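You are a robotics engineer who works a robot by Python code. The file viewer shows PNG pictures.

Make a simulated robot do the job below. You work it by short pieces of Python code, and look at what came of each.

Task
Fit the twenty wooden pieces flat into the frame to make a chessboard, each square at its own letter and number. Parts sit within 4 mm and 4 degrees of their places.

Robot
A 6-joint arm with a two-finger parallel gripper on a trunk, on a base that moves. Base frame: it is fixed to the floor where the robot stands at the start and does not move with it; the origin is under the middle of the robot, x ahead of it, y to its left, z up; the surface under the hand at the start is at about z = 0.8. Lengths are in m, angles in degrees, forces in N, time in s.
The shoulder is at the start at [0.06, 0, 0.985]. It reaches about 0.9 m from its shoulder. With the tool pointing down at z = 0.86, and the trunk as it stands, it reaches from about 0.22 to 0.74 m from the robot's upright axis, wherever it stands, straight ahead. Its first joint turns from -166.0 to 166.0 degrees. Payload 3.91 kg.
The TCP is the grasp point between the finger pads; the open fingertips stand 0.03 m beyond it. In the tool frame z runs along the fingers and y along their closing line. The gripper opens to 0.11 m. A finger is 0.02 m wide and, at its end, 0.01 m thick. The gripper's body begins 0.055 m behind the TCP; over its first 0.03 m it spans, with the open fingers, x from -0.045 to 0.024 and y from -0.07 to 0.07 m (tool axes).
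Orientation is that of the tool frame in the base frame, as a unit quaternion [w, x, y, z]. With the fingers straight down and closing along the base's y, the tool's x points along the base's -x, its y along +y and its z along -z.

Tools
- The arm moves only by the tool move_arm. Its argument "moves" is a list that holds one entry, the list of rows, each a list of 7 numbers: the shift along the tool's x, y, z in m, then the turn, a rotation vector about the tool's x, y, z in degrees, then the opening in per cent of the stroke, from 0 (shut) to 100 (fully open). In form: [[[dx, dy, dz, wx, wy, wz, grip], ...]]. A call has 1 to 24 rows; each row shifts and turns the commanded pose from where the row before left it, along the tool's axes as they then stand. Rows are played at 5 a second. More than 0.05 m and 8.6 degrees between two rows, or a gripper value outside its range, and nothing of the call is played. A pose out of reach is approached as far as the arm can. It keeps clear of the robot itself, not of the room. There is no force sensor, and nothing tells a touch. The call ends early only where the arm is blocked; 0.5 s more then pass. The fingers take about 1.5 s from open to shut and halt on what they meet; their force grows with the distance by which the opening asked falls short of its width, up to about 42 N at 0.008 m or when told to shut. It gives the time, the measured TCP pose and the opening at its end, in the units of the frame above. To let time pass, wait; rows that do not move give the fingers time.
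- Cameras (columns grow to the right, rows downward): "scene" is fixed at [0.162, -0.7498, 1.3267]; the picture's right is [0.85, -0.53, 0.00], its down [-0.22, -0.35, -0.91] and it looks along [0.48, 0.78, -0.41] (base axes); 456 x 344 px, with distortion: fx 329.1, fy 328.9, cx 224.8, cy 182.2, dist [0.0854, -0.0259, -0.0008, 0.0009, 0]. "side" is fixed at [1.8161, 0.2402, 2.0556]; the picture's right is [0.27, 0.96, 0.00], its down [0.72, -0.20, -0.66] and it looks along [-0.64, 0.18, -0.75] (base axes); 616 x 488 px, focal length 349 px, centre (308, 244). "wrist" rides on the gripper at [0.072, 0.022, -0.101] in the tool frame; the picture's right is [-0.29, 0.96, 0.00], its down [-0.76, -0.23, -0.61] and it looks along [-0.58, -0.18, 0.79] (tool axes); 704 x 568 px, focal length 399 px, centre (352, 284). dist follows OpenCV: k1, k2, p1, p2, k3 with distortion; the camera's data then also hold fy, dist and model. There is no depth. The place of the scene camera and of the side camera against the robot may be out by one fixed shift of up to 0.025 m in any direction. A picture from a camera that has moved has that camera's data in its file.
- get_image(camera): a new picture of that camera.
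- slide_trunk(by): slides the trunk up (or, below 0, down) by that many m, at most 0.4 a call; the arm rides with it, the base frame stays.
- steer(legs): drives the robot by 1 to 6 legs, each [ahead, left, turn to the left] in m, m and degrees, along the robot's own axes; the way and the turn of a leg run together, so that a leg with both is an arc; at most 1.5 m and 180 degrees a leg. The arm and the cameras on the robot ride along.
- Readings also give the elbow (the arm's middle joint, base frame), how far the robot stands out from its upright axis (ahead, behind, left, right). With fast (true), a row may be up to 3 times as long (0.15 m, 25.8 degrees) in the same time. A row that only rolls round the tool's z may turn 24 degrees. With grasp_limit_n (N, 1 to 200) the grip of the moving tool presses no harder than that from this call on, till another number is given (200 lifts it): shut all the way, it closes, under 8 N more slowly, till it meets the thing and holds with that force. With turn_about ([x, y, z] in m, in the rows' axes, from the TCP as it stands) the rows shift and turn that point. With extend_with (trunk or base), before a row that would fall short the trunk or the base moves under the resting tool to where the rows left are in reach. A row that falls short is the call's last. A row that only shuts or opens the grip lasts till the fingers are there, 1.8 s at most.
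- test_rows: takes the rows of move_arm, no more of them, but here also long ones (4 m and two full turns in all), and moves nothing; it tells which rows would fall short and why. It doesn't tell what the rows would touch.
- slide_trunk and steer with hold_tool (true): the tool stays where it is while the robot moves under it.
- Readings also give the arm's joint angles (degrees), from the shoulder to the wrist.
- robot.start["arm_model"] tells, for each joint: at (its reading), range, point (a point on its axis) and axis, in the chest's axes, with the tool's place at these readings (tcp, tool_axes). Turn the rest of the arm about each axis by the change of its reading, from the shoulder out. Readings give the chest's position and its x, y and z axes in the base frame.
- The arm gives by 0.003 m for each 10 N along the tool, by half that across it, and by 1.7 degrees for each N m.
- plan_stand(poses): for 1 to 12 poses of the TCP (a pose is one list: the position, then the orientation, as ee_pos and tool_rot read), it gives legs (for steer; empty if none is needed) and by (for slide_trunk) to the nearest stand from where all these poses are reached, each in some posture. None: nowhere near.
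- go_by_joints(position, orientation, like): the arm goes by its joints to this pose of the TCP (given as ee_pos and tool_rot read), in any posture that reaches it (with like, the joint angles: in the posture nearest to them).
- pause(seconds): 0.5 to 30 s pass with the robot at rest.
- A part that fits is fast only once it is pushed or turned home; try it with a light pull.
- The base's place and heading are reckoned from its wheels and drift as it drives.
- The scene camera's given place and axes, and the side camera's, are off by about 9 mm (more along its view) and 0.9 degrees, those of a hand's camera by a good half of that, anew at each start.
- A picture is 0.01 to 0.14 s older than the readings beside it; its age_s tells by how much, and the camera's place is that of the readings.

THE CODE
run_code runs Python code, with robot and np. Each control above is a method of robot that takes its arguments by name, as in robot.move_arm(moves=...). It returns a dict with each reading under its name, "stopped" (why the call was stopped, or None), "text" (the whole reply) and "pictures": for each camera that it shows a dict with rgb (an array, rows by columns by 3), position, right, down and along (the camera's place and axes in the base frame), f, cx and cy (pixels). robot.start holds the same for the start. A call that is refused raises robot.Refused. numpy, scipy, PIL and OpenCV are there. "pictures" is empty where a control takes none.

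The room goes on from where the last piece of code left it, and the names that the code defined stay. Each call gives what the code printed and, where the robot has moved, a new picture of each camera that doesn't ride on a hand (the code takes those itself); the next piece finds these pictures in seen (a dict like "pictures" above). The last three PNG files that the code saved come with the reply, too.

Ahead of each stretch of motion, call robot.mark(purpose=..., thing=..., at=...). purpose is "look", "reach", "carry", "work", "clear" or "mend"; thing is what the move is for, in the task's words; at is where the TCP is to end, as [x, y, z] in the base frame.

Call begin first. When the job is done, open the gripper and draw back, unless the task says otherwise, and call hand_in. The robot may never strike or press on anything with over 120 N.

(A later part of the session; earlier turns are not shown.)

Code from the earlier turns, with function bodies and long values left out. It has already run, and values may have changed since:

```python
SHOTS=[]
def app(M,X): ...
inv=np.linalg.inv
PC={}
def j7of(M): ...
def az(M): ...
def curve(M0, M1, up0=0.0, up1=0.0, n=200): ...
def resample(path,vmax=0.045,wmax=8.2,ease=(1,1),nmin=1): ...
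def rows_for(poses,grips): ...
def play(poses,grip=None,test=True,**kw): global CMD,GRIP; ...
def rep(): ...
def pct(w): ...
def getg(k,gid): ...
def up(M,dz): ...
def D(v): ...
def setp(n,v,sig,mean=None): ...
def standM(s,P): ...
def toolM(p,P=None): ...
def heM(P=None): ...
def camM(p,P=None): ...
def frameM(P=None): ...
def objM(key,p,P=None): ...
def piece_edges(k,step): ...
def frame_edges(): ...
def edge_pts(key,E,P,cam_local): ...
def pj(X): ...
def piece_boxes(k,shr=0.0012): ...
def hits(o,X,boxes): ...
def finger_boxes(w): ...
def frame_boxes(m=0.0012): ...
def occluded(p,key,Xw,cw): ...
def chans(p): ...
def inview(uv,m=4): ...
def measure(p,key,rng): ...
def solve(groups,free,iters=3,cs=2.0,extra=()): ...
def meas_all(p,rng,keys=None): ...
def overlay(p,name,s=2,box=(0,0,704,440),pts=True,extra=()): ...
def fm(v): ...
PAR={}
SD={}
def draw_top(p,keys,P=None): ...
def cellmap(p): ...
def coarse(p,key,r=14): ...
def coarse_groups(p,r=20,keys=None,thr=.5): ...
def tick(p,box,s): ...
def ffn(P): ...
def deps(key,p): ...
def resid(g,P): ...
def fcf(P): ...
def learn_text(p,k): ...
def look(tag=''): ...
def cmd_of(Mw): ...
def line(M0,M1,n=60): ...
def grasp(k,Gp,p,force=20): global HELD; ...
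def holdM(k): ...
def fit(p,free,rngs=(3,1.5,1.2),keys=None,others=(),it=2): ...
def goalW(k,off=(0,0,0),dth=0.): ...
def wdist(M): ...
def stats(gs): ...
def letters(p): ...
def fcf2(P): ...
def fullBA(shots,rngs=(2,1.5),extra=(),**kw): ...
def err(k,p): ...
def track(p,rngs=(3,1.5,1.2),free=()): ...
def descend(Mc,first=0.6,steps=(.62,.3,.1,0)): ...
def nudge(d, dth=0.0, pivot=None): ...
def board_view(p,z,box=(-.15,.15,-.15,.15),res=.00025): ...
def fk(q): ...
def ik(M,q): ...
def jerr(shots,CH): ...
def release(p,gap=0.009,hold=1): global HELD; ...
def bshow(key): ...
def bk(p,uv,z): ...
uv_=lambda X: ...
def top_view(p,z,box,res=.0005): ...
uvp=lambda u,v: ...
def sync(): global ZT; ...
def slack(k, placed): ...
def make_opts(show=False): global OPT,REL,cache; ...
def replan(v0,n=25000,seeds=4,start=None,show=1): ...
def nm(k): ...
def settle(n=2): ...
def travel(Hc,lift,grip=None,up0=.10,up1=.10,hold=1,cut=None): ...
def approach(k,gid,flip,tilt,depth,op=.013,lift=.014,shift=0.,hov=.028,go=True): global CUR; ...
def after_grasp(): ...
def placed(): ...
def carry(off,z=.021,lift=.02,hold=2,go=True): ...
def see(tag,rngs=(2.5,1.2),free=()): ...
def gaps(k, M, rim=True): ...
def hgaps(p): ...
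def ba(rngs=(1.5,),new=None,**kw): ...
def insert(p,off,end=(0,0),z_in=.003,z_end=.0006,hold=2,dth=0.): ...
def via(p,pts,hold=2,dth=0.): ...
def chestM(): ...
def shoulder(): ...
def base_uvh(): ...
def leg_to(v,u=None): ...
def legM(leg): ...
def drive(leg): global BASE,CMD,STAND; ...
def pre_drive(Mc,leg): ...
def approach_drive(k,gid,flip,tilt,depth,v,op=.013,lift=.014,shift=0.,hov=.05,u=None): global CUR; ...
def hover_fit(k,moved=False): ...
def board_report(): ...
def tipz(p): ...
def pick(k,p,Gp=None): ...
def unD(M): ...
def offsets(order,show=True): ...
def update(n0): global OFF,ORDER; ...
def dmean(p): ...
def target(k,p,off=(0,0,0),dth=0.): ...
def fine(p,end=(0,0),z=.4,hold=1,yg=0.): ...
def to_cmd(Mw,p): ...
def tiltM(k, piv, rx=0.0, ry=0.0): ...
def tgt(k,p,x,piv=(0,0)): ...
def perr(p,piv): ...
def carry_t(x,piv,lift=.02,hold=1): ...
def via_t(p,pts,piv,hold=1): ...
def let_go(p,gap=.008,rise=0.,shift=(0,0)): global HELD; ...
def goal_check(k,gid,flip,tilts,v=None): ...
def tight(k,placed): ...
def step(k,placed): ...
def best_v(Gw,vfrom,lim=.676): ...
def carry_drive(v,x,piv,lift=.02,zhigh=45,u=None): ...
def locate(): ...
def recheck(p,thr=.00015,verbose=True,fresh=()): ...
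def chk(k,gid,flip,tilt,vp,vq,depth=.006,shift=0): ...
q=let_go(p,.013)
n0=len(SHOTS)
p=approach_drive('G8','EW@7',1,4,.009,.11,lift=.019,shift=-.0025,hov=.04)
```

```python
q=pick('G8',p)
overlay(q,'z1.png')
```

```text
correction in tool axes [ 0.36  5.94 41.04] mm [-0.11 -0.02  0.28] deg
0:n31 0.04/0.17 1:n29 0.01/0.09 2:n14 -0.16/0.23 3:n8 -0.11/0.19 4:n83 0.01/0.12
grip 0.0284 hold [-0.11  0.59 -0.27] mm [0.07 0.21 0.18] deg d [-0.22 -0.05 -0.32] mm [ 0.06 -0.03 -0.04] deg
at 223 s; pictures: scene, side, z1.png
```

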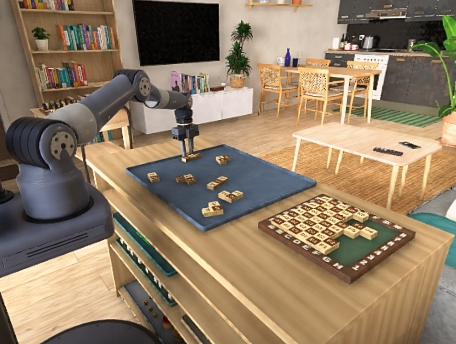

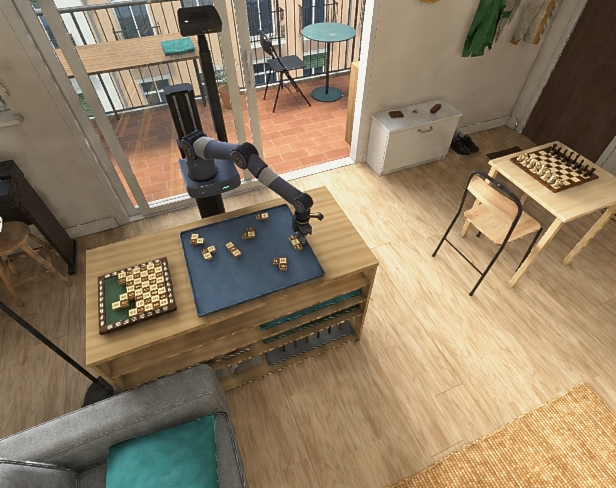

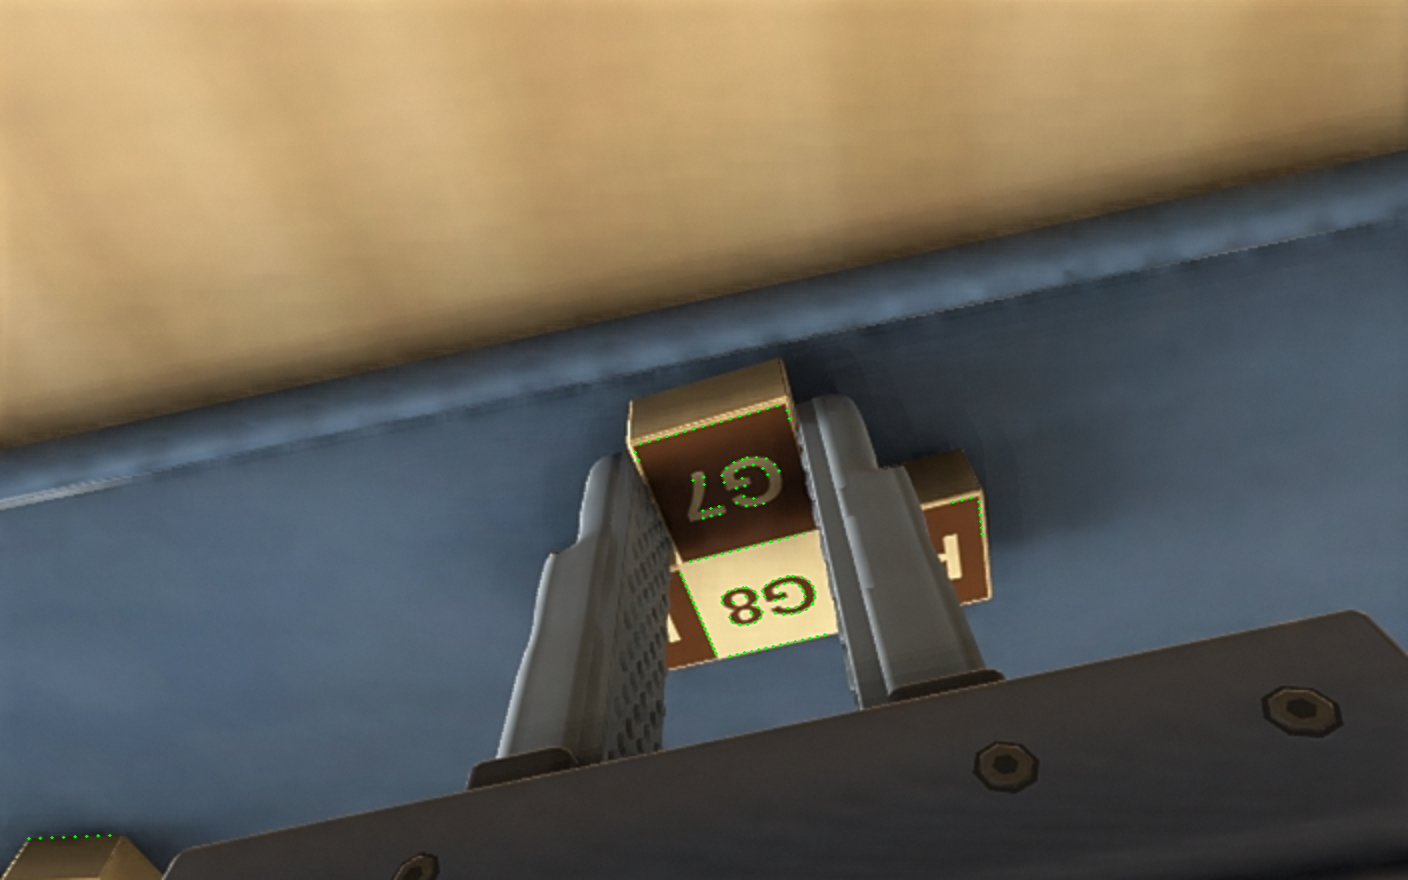

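```python
piv=(6.5,7.25)
p=carry_drive(-.195,(1.2,0.5,20),piv,lift=.022,zhigh=30)
print(perr(p,piv),hgaps(p),tipz(p))
overlay(p,'z1.png')
```

```text
place wrist 0.672
rows 16 max wrist 0.674 lowest tip 0.848 j7 -16
drove [ 0.0058 -0.3047  0.    ] odometry [   4.71 -305.87    0.  ] mm [ 0.    0.   -0.06] deg stopped None t 228.5
t 228.5 ee [0.9067, -0.3003, 0.8814] ee-cmd mm [-1.4 -2.6  1.7] rot [ 0.13  0.27 -0.66] grip 0.0284 j [17.1, 77.1, 0.0, 24.7, 1.0, 74.5, -16.7] chest [0.1746, -0.179, 1.0743]
coarse 5 [0.7 0.1 2.4 2.  4. ]
coarse 5 [0.8 1.8 2.  0.7 1.6]
0:n110 -0.05/0.14 1:n147 -0.01/0.29 4:n458 -0.02/0.20 11:n34 0.57/0.84 12:n72 0.10/0.21 L:n3 0.18
stand [4.49 6.63 0.11] mm [-0.01 -0.01  0.05] deg base u,v,h [ 0.158  -0.1921 -0.0091] d [-0.07  0.03 -0.6 ] mm [0.03 0.15 0.03] deg
  ERR [ 1.28  2.53 30.7 ] mm [-0.04 -0.09 -0.29] deg hold [-0.12  0.54 -0.23] mm [0.18 0.17 0.17] deg
pivot off [ 1.31  2.52 30.7 ] mm, turn [-0.04 -0.09 -0.29] deg {'E:rim': -0.73, 'N:rim': -2.05, 'S:F6': 3.99, 'W:D7': 2.17} 21.94
at 228 s; pictures: scene, side, z1.png
```

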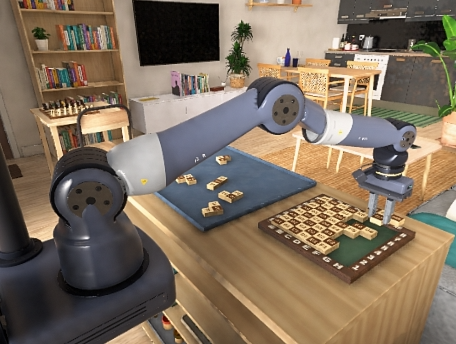

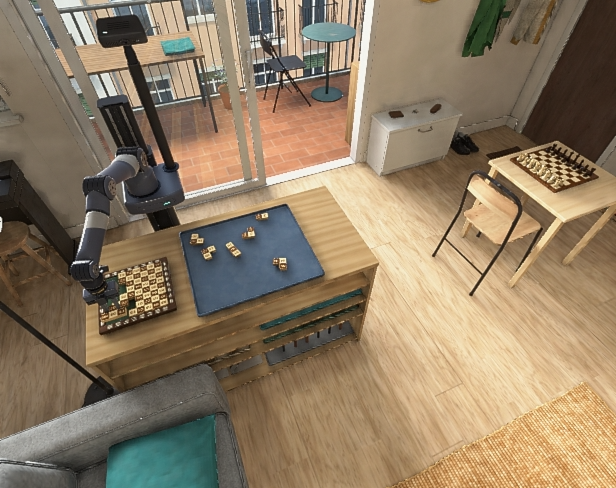

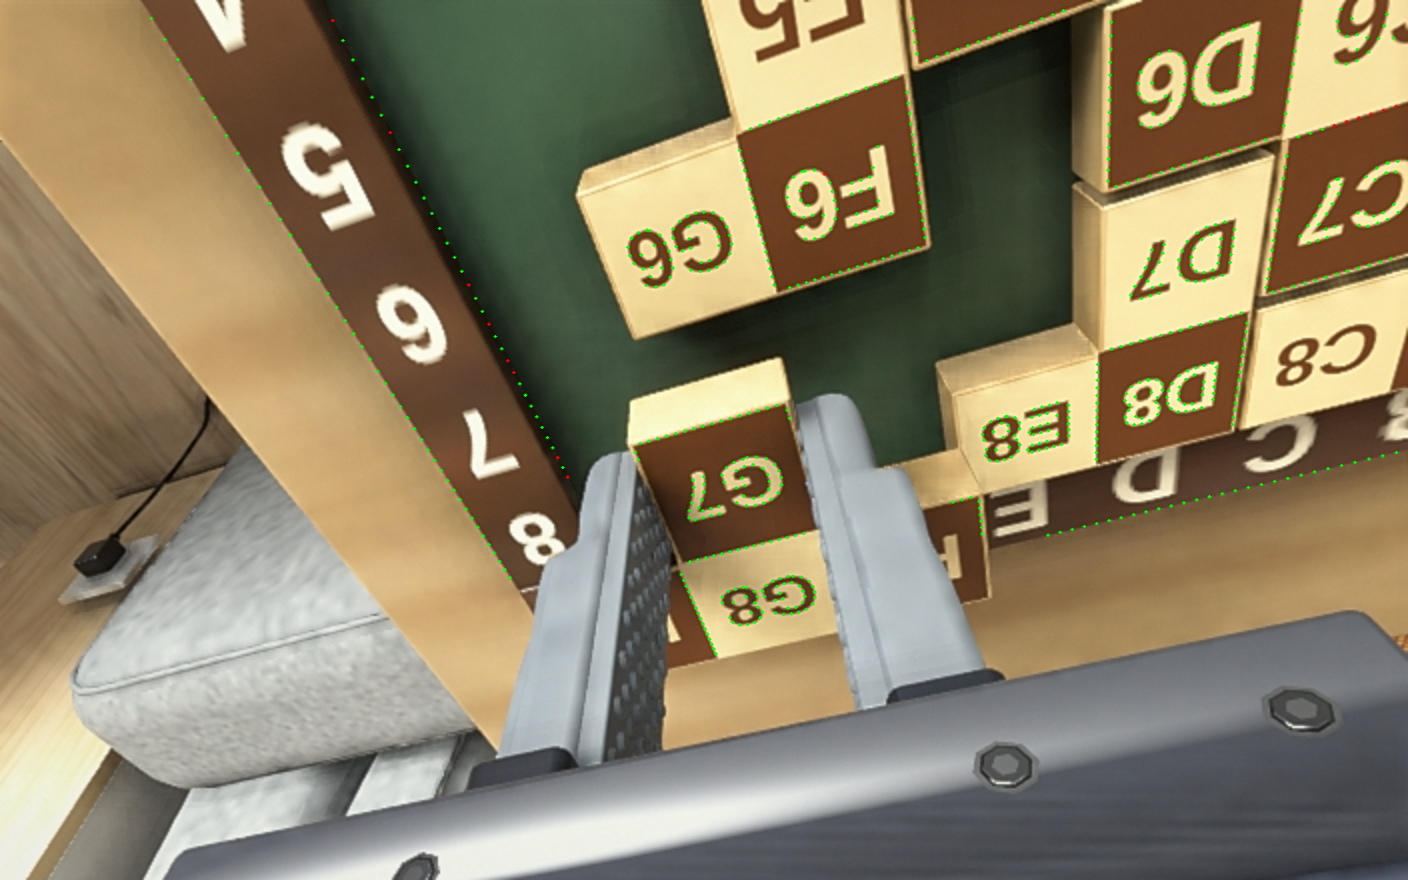

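```python
recheck(p); _=ba(new=SHOTS[n0:],quiet=True); n0=len(SHOTS)
for k in ('F6','D7','B7','D5'): print(bshow(PC[k]['key']),gaps(k,inv(frameM())@objM(PC[k]['key'],None)))
print(perr(p,piv),hgaps(p),tipz(p))
print(PAR['geo'], fm(PAR['d%d'%p['id']]), fm(PAR[PC['G8']['key']]))
```

```text
bF688 x -0.37 y -1.03 th 0.11 z 0.01 tilt 0.01 -0.00 {'W:D5': 0.12}
bD777 x -0.29 y 0.35 th 0.23 z 0.00 tilt 0.02 0.00 {'N:rim': 0.2, 'S:B7': 2.01, 'W:A7': 0.86, 'W:B7': 0.72}
bB783 x -0.26 y -1.24 th 0.25 z -0.03 tilt -0.00 0.00 {'E:D7': 0.71, 'N:A7': 2.11, 'N:D7': 2.01, 'S:A5': 0.68, 'S:B4': 0.68, 'S:D5': 0.53, 'W:A5': 0.8, 'W:A7': 0.87}
bD5_82_189 x 0.28 y -0.87 th 0.73 z 0.02 tilt 0.02 -0.00 {'E:F6': 0.12, 'N:B7': 0.53, 'S:B4': 0.51, 'S:F1': 0.22, 'W:B4': 1.26, 'W:C3': 1.56}
pivot off [ 1.33  2.53 30.65] mm, turn [-0.1  -0.04 -0.28] deg {'E:rim': -0.75, 'N:rim': -2.06, 'S:F6': 4.02, 'W:D7': 2.17} 21.93
[0.03       0.00118843 0.00037596 0.01510828 0.         0.00075226] [-0.07  0.03 -0.57] mm [0.02 0.16 0.03] deg [-0.12  0.58 -0.26] mm [0.13 0.2  0.19] deg
at 228 s; pictures: none, as the robot has not moved
```

```python
p=via_t(p,[(1.0,1.2,23),(.8,.4,15),(.3,-.1,11.5),(-.45,-.7,9.6)],piv)
```

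```text
0:n115 -0.01/0.11 1:n160 -0.03/0.22 4:n427 -0.01/0.21 11:n34 0.27/0.41 12:n82 0.20/0.32 L:n3 0.15
  ERR [-0.13 -0.3   9.81] mm [-0.01 -0.11 -0.28] deg | d [-0.57 -0.19 -0.57] mm [0.06 0.23 0.3 ] deg | hold [-0.13  0.52 -0.19] mm [0.23 0.11 0.18] deg
pivot off [-0.11 -0.29  9.8 ] mm, turn [ 0.01 -0.1  -0.27] deg {'E:rim': 0.69, 'N:rim': 0.76, 'S:F6': 1.21, 'W:D7': 0.72} tip 1.03
at 230 s; pictures: scene, side
```

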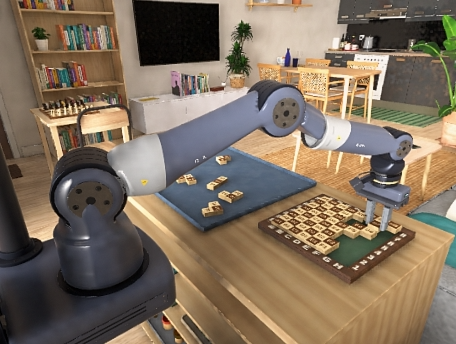

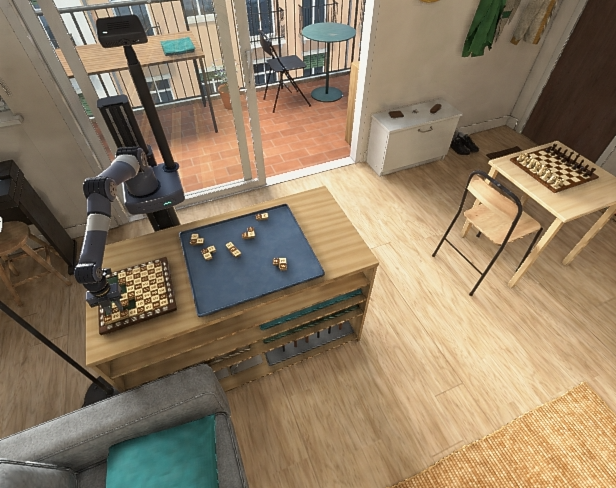

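```python
p=via_t(p,[(-.45,-.8,7.5),(-.4,-.75,5),(.1,-.2,2.3),(.55,.35,.8)],piv)
```

```text
0:n100 -0.05/0.11 1:n149 -0.05/0.21 4:n410 -0.03/0.22 11:n32 0.20/0.31 12:n78 0.25/0.43 L:n3 0.39
  ERR [-0.03  0.43  0.67] mm [-0.1  -0.11  0.18] deg | d [-0.42  0.49 -0.42] mm [0.19 0.31 0.01] deg | hold [-0.12  0.54 -0.22] mm [0.28 0.16 0.19] deg
pivot off [0.01 0.38 0.68] mm, turn [-0.11 -0.13  0.17] deg {'E:rim': 0.66, 'N:rim': 0.18, 'S:F6': 1.96, 'W:D7': 0.9} tip -8.02
at 231 s; pictures: scene, side
```

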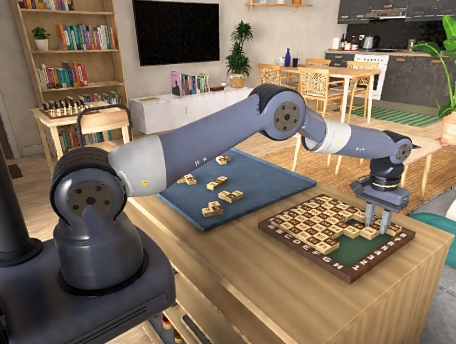

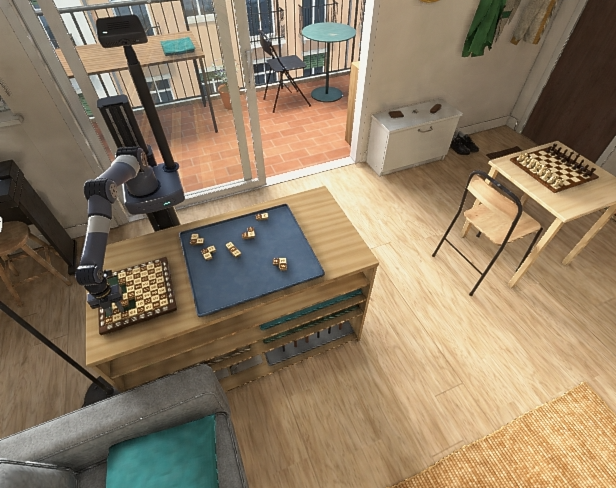

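```python
q=let_go(p,.012)
overlay(q,'z1.png')
```

```text
0:n119 -0.01/0.13 1:n174 -0.03/0.15 4:n398 -0.03/0.23 11:n31 0.20/0.29 12:n77 0.23/0.42 L:n2 0.40
  d [ 0.    0.39 -0.59] mm [ 0.18  0.36 -0.01] deg
bG894 x -0.10 y 0.35 th 0.11 z 0.02 tilt 0.01 -0.00 {'E:rim': 0.77, 'N:rim': 0.25, 'S:F6': 1.94, 'W:D7': 0.78}
at 232 s; pictures: scene, side, z1.png
```

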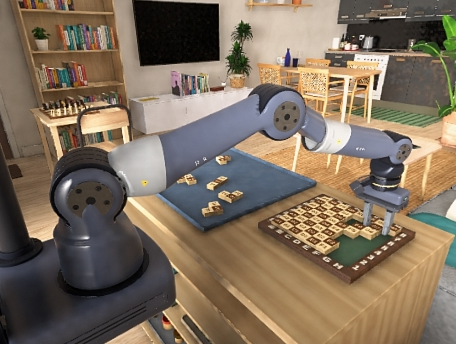

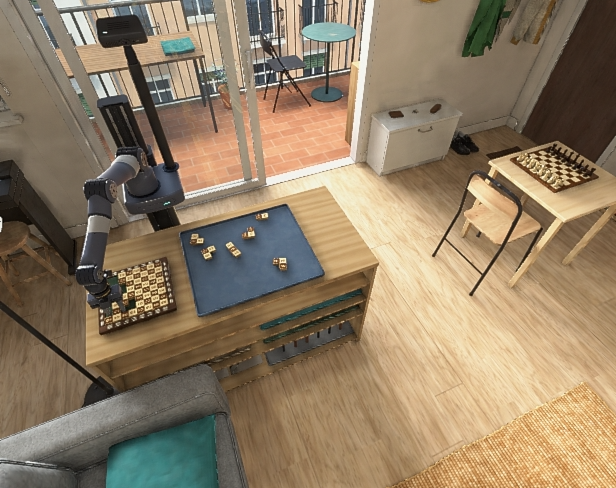

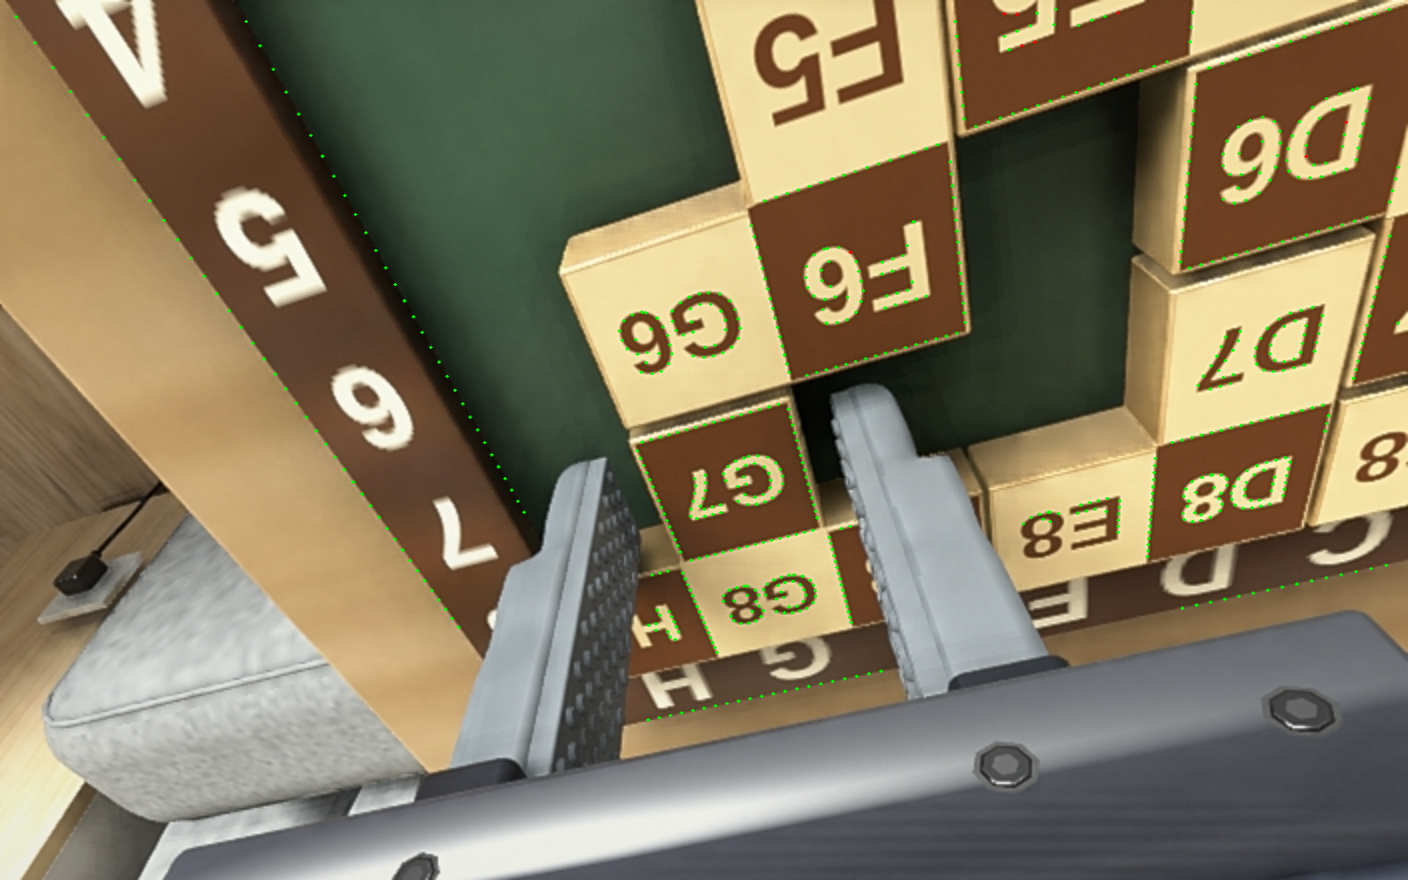

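```python
p=approach('H5','EW@5',0,0,.0058,lift=.016,shift=.0005)
overlay(p,'z1.png')
```

```text
finger room: rail 0.1869 pieces [(0.0651, 'F3'), (0.0745, 'E7')]
place wrist 0.637 pick wrist 0.626
rows 18 max wrist 0.670 lowest tip 0.844 j7 13
t 235.9 ee [0.7336, 0.21, 0.877] ee-cmd mm [4.  0.1 2.7] rot [ 0.19  0.15 -0.87] grip 0.0435 j [-31.1, 68.5, 0.0, 43.4, 0.2, 68.0, 14.3] chest [0.1746, -0.1769, 1.0737]
0:n41 0.07/0.11 1:n32 0.03/0.08 2:n77 0.40/0.80 3:n9 0.16/0.24
0:n41 0.05/0.09 1:n32 0.02/0.08 2:n78 0.22/0.50 3:n9 0.13/0.19
text 99 d [ 0.19 -0.34 -2.18] mm [-0.11 -0.1   0.13] deg piece moved [0.24 0.03 0.1 ]
at 236 s; pictures: scene, side, z1.png
```

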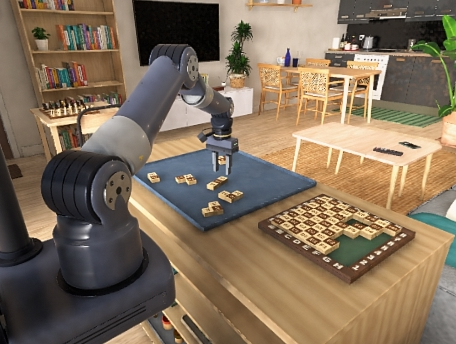

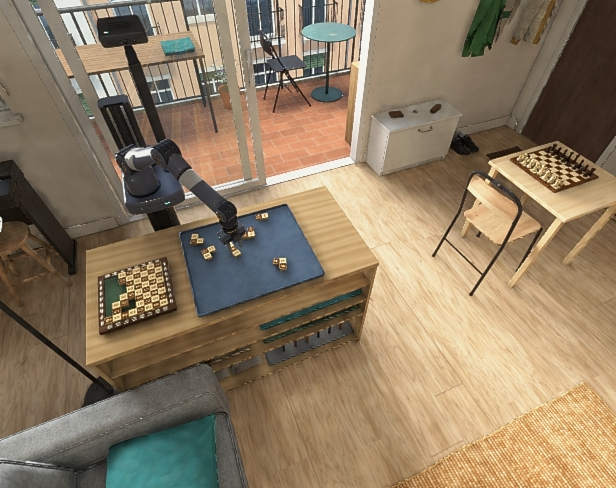

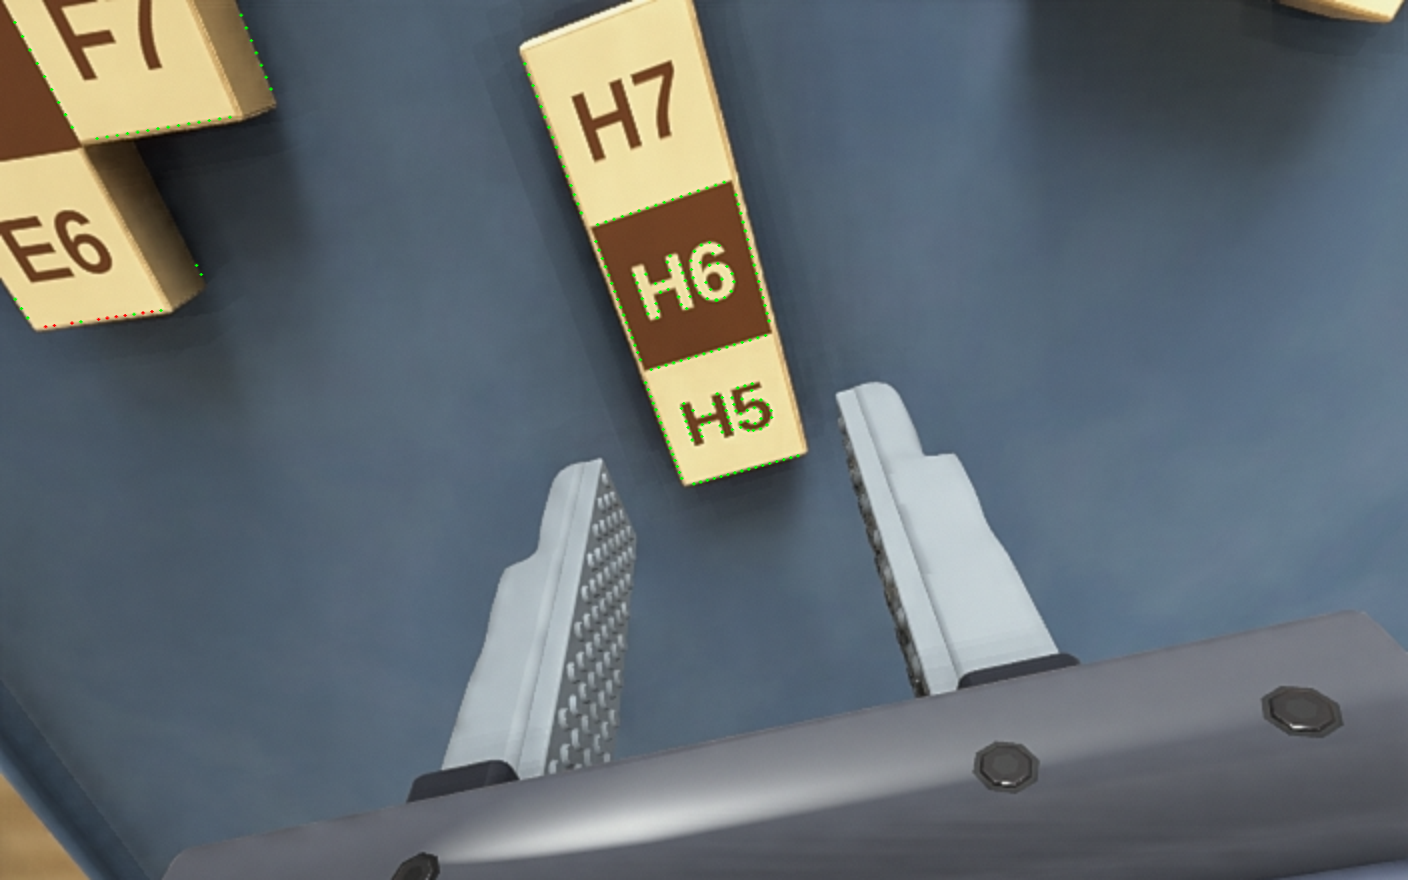

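```python
print(fm(dmean(p)), SD.get('d%d'%p['id']))
q=pick('H5',p)
print('tip depth in piece',(app(inv(objM(PC['H5']['key'],q))@toolM(q),[[0,0,.03]])*1e3).round(2))
overlay(q,'z1.png')
```

```text
[ 0.14 -0.23 -1.62] mm [-0.08 -0.07  0.09] deg [0.00023262 0.00032087 0.00018961 0.00210593 0.00221352 0.0020546 ]
correction in tool axes [-0.34  0.17 29.2 ] mm [ 0.06  0.05 -0.17] deg
0:n32 -0.01/0.05 1:n32 0.01/0.08 2:n49 0.22/0.33 3:n10 -0.08/0.11 4:n99 -0.01/0.15
grip 0.0286 hold [ 0.09 -0.51 -0.58] mm [ 0.07 -0.18  0.14] deg d [-0.11 -0.6  -0.83] mm [ 0.08  0.04 -0.1 ] deg
tip depth in piece [[ -0.17 -29.    -5.18]]
at 239 s; pictures: scene, side, z1.png
```

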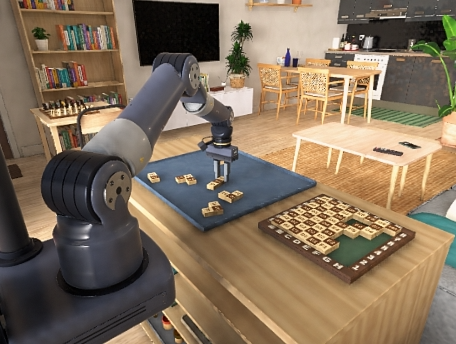

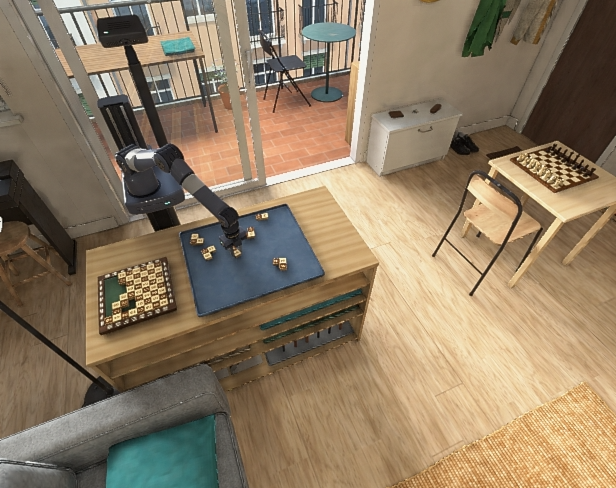

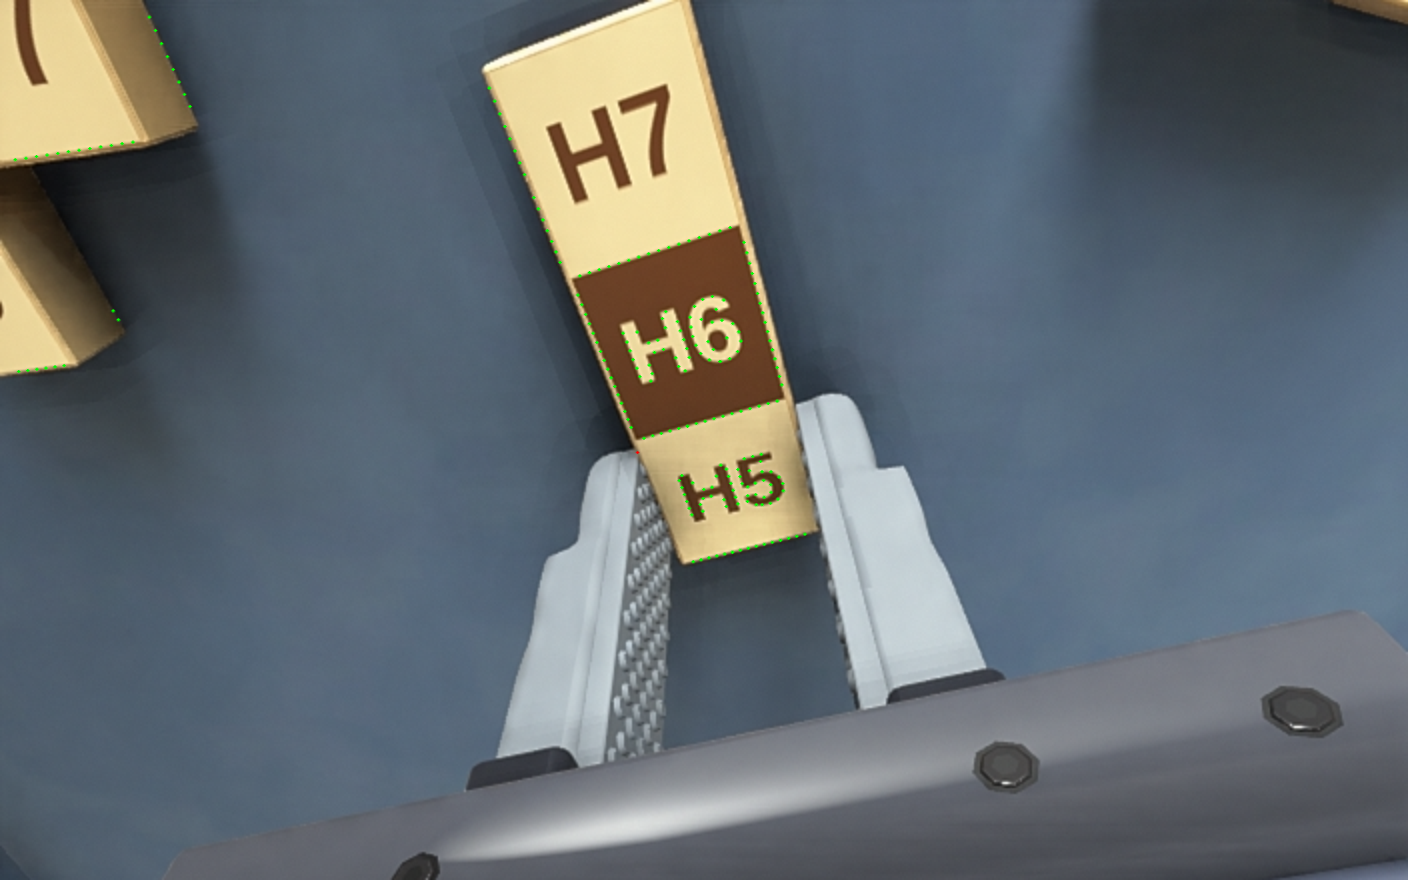

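```python
piv=(7.5,5.5)
p=carry_t((1.2,-1.2,22),piv,lift=.024)
overlay(p,'z1.png')
```

```text
rows 29 max wrist 0.637 lowest tip 0.844 j7 158
t 245.5 ee [0.8479, -0.3349, 0.8746] ee-cmd mm [-1.4 -0.3  0.1] rot [ 0.04  0.14 -0.5 ] grip 0.0285 j [21.1, 69.9, 0.0, 40.8, 0.1, 69.5, 159.0] chest [0.1744, -0.1787, 1.0745]
0:n208 0.01/0.09 1:n267 0.03/0.14 4:n835 -0.02/0.19 12:n41 0.15/0.25 L:n1 0.33
  ERR [ 0.69 -0.63 21.92] mm [-0.33  0.03  0.22] deg | d [ 0.62 -0.4   0.02] mm [ 0.03 -0.13 -0.2 ] deg | hold [ 0.09 -0.5  -0.58] mm [-0.13 -0.19  0.17] deg
pivot off [ 0.68 -0.71 21.91] mm, turn [-0.32  0.05  0.22] deg {'E:rim': -0.16, 'N:G8': 1.7, 'W:F6': 1.64, 'W:G8': 1.19} 16.67
at 246 s; pictures: scene, side, z1.png
```

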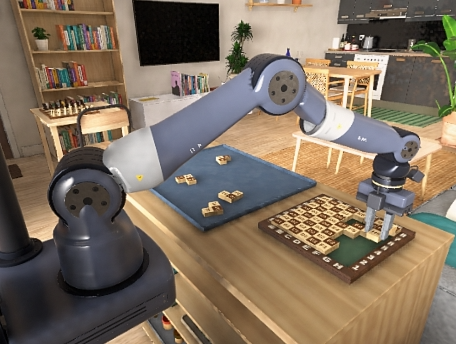

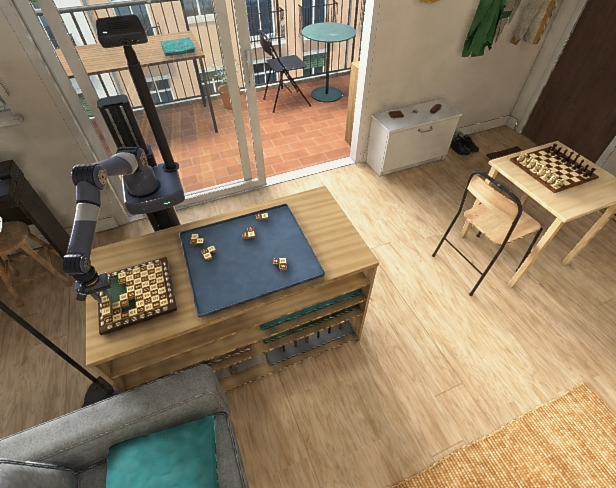

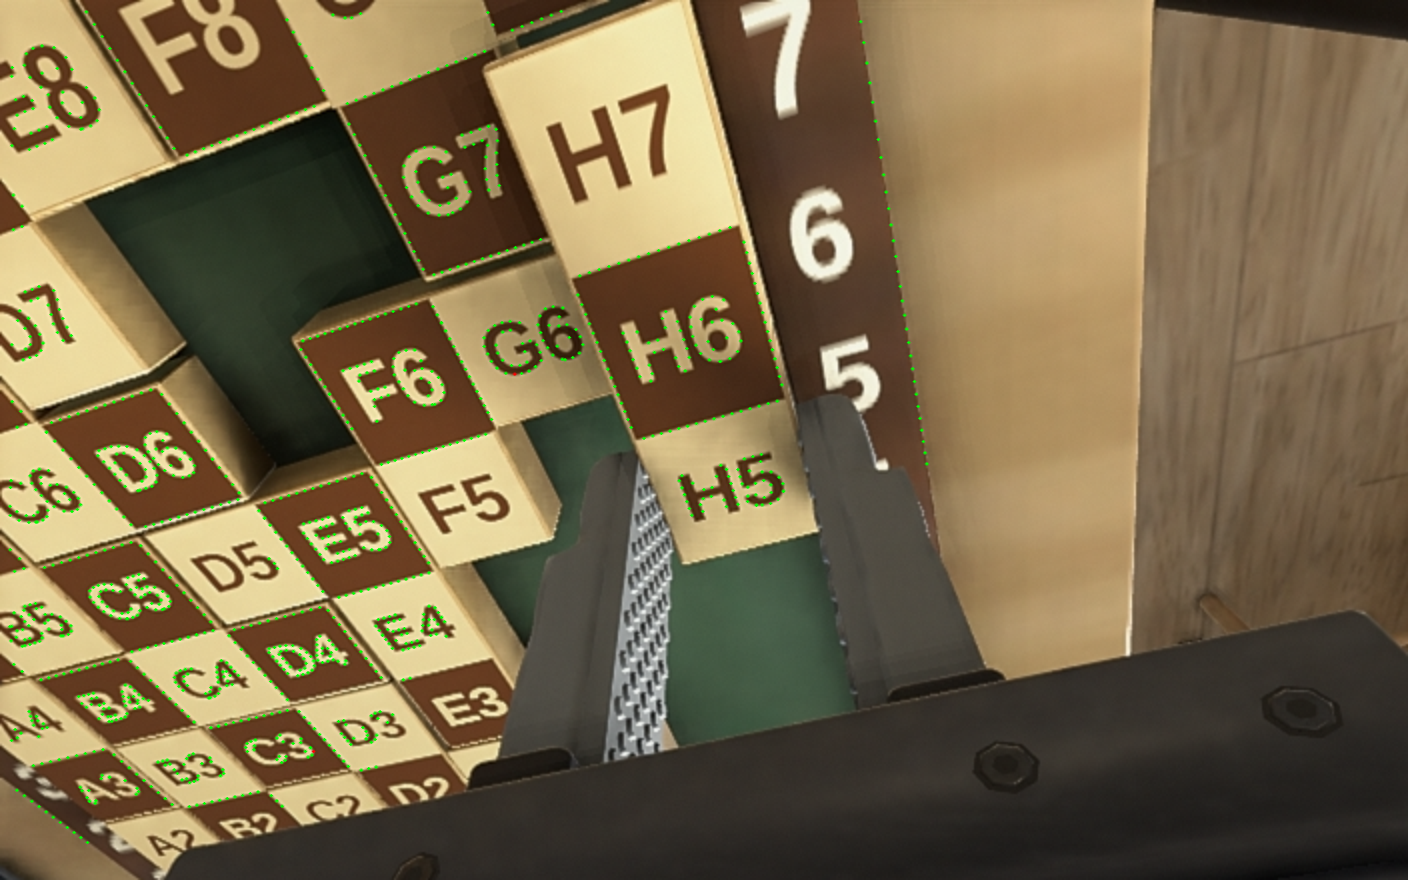

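```python
p=via_t(p,[(1.0,-1.0,16.5),(.7,-1.0,12.5),(.1,-1.0,10.7),(-.4,-.9,9.5)],piv)
```

```text
0:n187 0.02/0.11 1:n259 0.02/0.13 4:n755 0.02/0.18 12:n36 0.09/0.17 L:n1 0.41
  ERR [-0.2  -0.84 10.29] mm [-0.31  0.01 -0.21] deg | d [ 0.67 -0.19 -0.95] mm [ 0.05 -0.41  0.06] deg | hold [ 0.09 -0.51 -0.6 ] mm [-0.11 -0.18  0.16] deg
pivot off [-0.2  -0.92 10.29] mm, turn [-0.31  0.   -0.21] deg {'E:rim': 0.72, 'N:G8': 1.85, 'W:F6': 0.71, 'W:G8': 0.48} tip 5.06
at 247 s; pictures: scene, side
```

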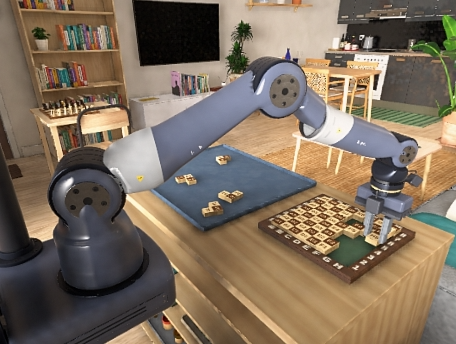

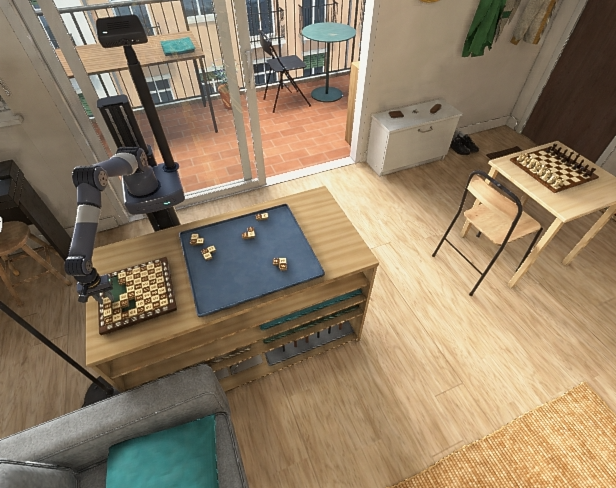

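```python
p=via_t(p,[(-.35,-.9,7),(-.3,-.7,4.5),(.25,.1,2.2),(.6,.75,.7)],piv)
```

```text
0:n181 -0.01/0.13 1:n261 -0.10/0.38 4:n651 0.00/0.29 12:n31 -1.21/1.78 L:n1 1.03
  ERR [0.54 0.44 1.6 ] mm [-0.03  0.16  0.03] deg | d [ 0.26 -0.22 -1.4 ] mm [ 0.19 -0.3  -0.02] deg | hold [ 0.09 -0.51 -0.62] mm [-0.14 -0.18  0.16] deg
moved G8 0.54 mm: [-0.1   0.35  0.11] -> [-0.51  0.28 -0.19]
0:n181 0.02/0.10 1:n269 0.00/0.14 4:n652 -0.00/0.21 12:n31 -0.12/0.23 L:n1 0.29
pivot off [0.17 0.39 1.37] mm, turn [-0.03  0.14  0.09] deg {'E:rim': 0.45, 'N:G8': 0.31, 'W:F6': 1.16, 'W:G8': 1.23} tip -4.03
at 248 s; pictures: scene, side
```

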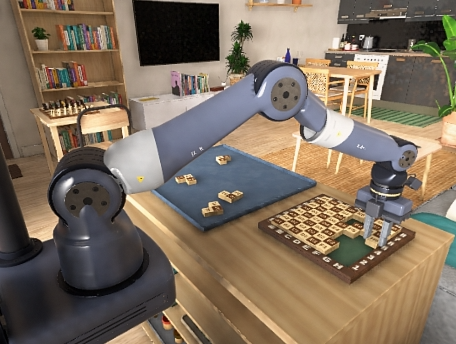

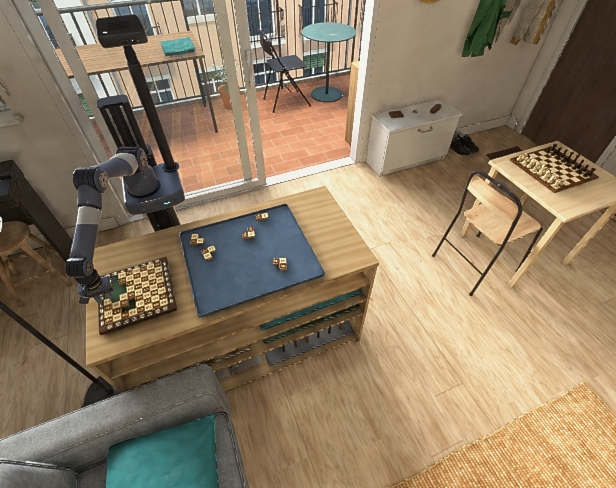

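```python
q=let_go(p,.012,rise=-.0009,shift=(.3,0))
overlay(q,'z1.png')
```

```text
0:n178 0.03/0.13 1:n263 0.00/0.14 4:n607 -0.00/0.21 12:n22 -0.10/0.24 L:n1 0.21
  d [ 0.82  0.03 -0.95] mm [ 0.18 -0.31 -0.07] deg
bH5100 x 0.63 y 0.61 th 0.09 z -0.06 tilt 0.01 -0.00 {'E:rim': -0.02, 'N:G8': 0.1, 'W:F6': 1.62, 'W:G8': 1.69}
at 249 s; pictures: scene, side, z1.png
```

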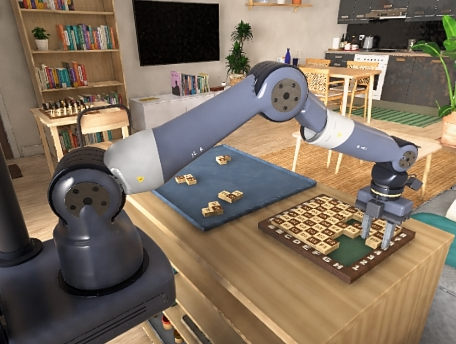

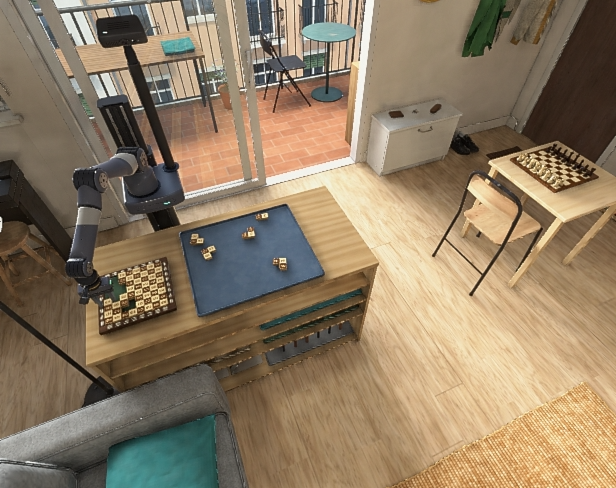

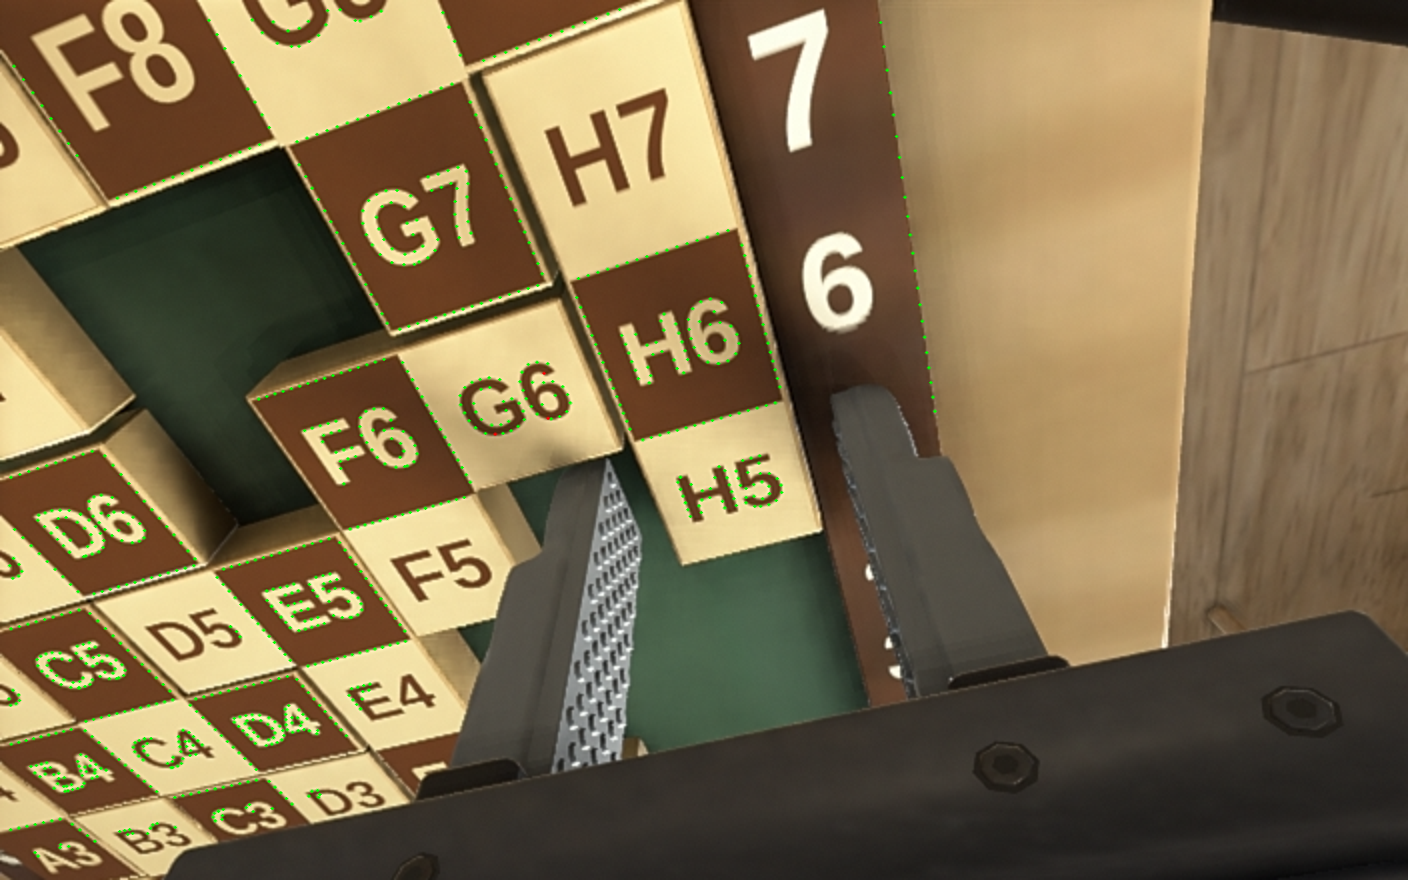

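```python
_=ba(new=SHOTS[n0:],quiet=True); n0=len(SHOTS)
for k in ('F6','G8','H5','D7','B7','D5'): print(bshow(PC[k]['key']),gaps(k,inv(frameM())@objM(PC[k]['key'],None)))
p=approach('E7','NS@5',0,0,.0058,lift=.013,shift=-.004)
overlay(p,'z1.png')
```

```text
bF688 x -0.35 y -1.09 th -0.01 z 0.03 tilt 0.02 -0.07 {'E:H5': 1.6, 'N:G8': 1.9, 'W:D5': 0.02}
bG8_99_218 x -0.45 y 0.25 th -0.16 z 0.01 tilt 0.00 0.00 {'E:H5': 1.7, 'E:rim': 1.07, 'N:rim': 0.3, 'S:F6': 1.9, 'S:H5': 0.14, 'W:D7': 0.37}
bH5100 x 0.69 y 0.57 th 0.09 z -0.06 tilt 0.01 -0.00 {'E:rim': -0.08, 'N:G8': 0.13, 'W:F6': 1.59, 'W:G8': 1.69}
bD777 x -0.26 y 0.36 th 0.24 z 0.02 tilt 0.02 0.00 {'E:G8': 0.37, 'N:rim': 0.17, 'S:B7': 2.02, 'W:A7': 0.87, 'W:B7': 0.75}
bB783 x -0.25 y -1.25 th 0.26 z -0.02 tilt 0.02 0.04 {'E:D7': 0.75, 'N:A7': 2.11, 'N:D7': 2.02, 'S:A5': 0.68, 'S:B4': 0.7, 'S:D5': 0.55, 'W:A5': 0.79, 'W:A7': 0.85}
bD5_82_189 x 0.32 y -0.89 th 0.72 z -0.01 tilt 0.02 -0.02 {'E:F6': 0.03, 'N:B7': 0.55, 'S:B4': 0.52, 'S:F1': 0.21, 'W:B4': 1.32, 'W:C3': 1.6}
finger room: rail 0.0789 pieces [(0.022, 'G1'), (0.1689, 'F3')]
place wrist 0.654 pick wrist 0.525
rows 39 max wrist 0.636 lowest tip 0.844 j7 -75
t 257.7 ee [0.6971, 0.0815, 0.8761] ee-cmd mm [3.6 1.7 2.4] rot [-0.02  0.32 -0.71] grip 0.0732 j [-22.4, 54.6, 0.0, 72.8, 0.1, 52.8, -75.3] chest [0.1742, -0.1778, 1.0733]
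0:n62 -0.08/0.37 1:n51 -0.03/0.26 2:n123 0.06/0.37 3:n60 -0.03/0.20
0:n62 -0.10/0.28 1:n51 0.01/0.20 2:n123 0.10/0.36 3:n60 -0.01/0.23
text 142 d [-0.51 -0.14 -1.42] mm [-0.28 -0.06  0.06] deg piece moved [ 0.07 -0.23 -0.12]
at 258 s; pictures: scene, side, z1.png
```

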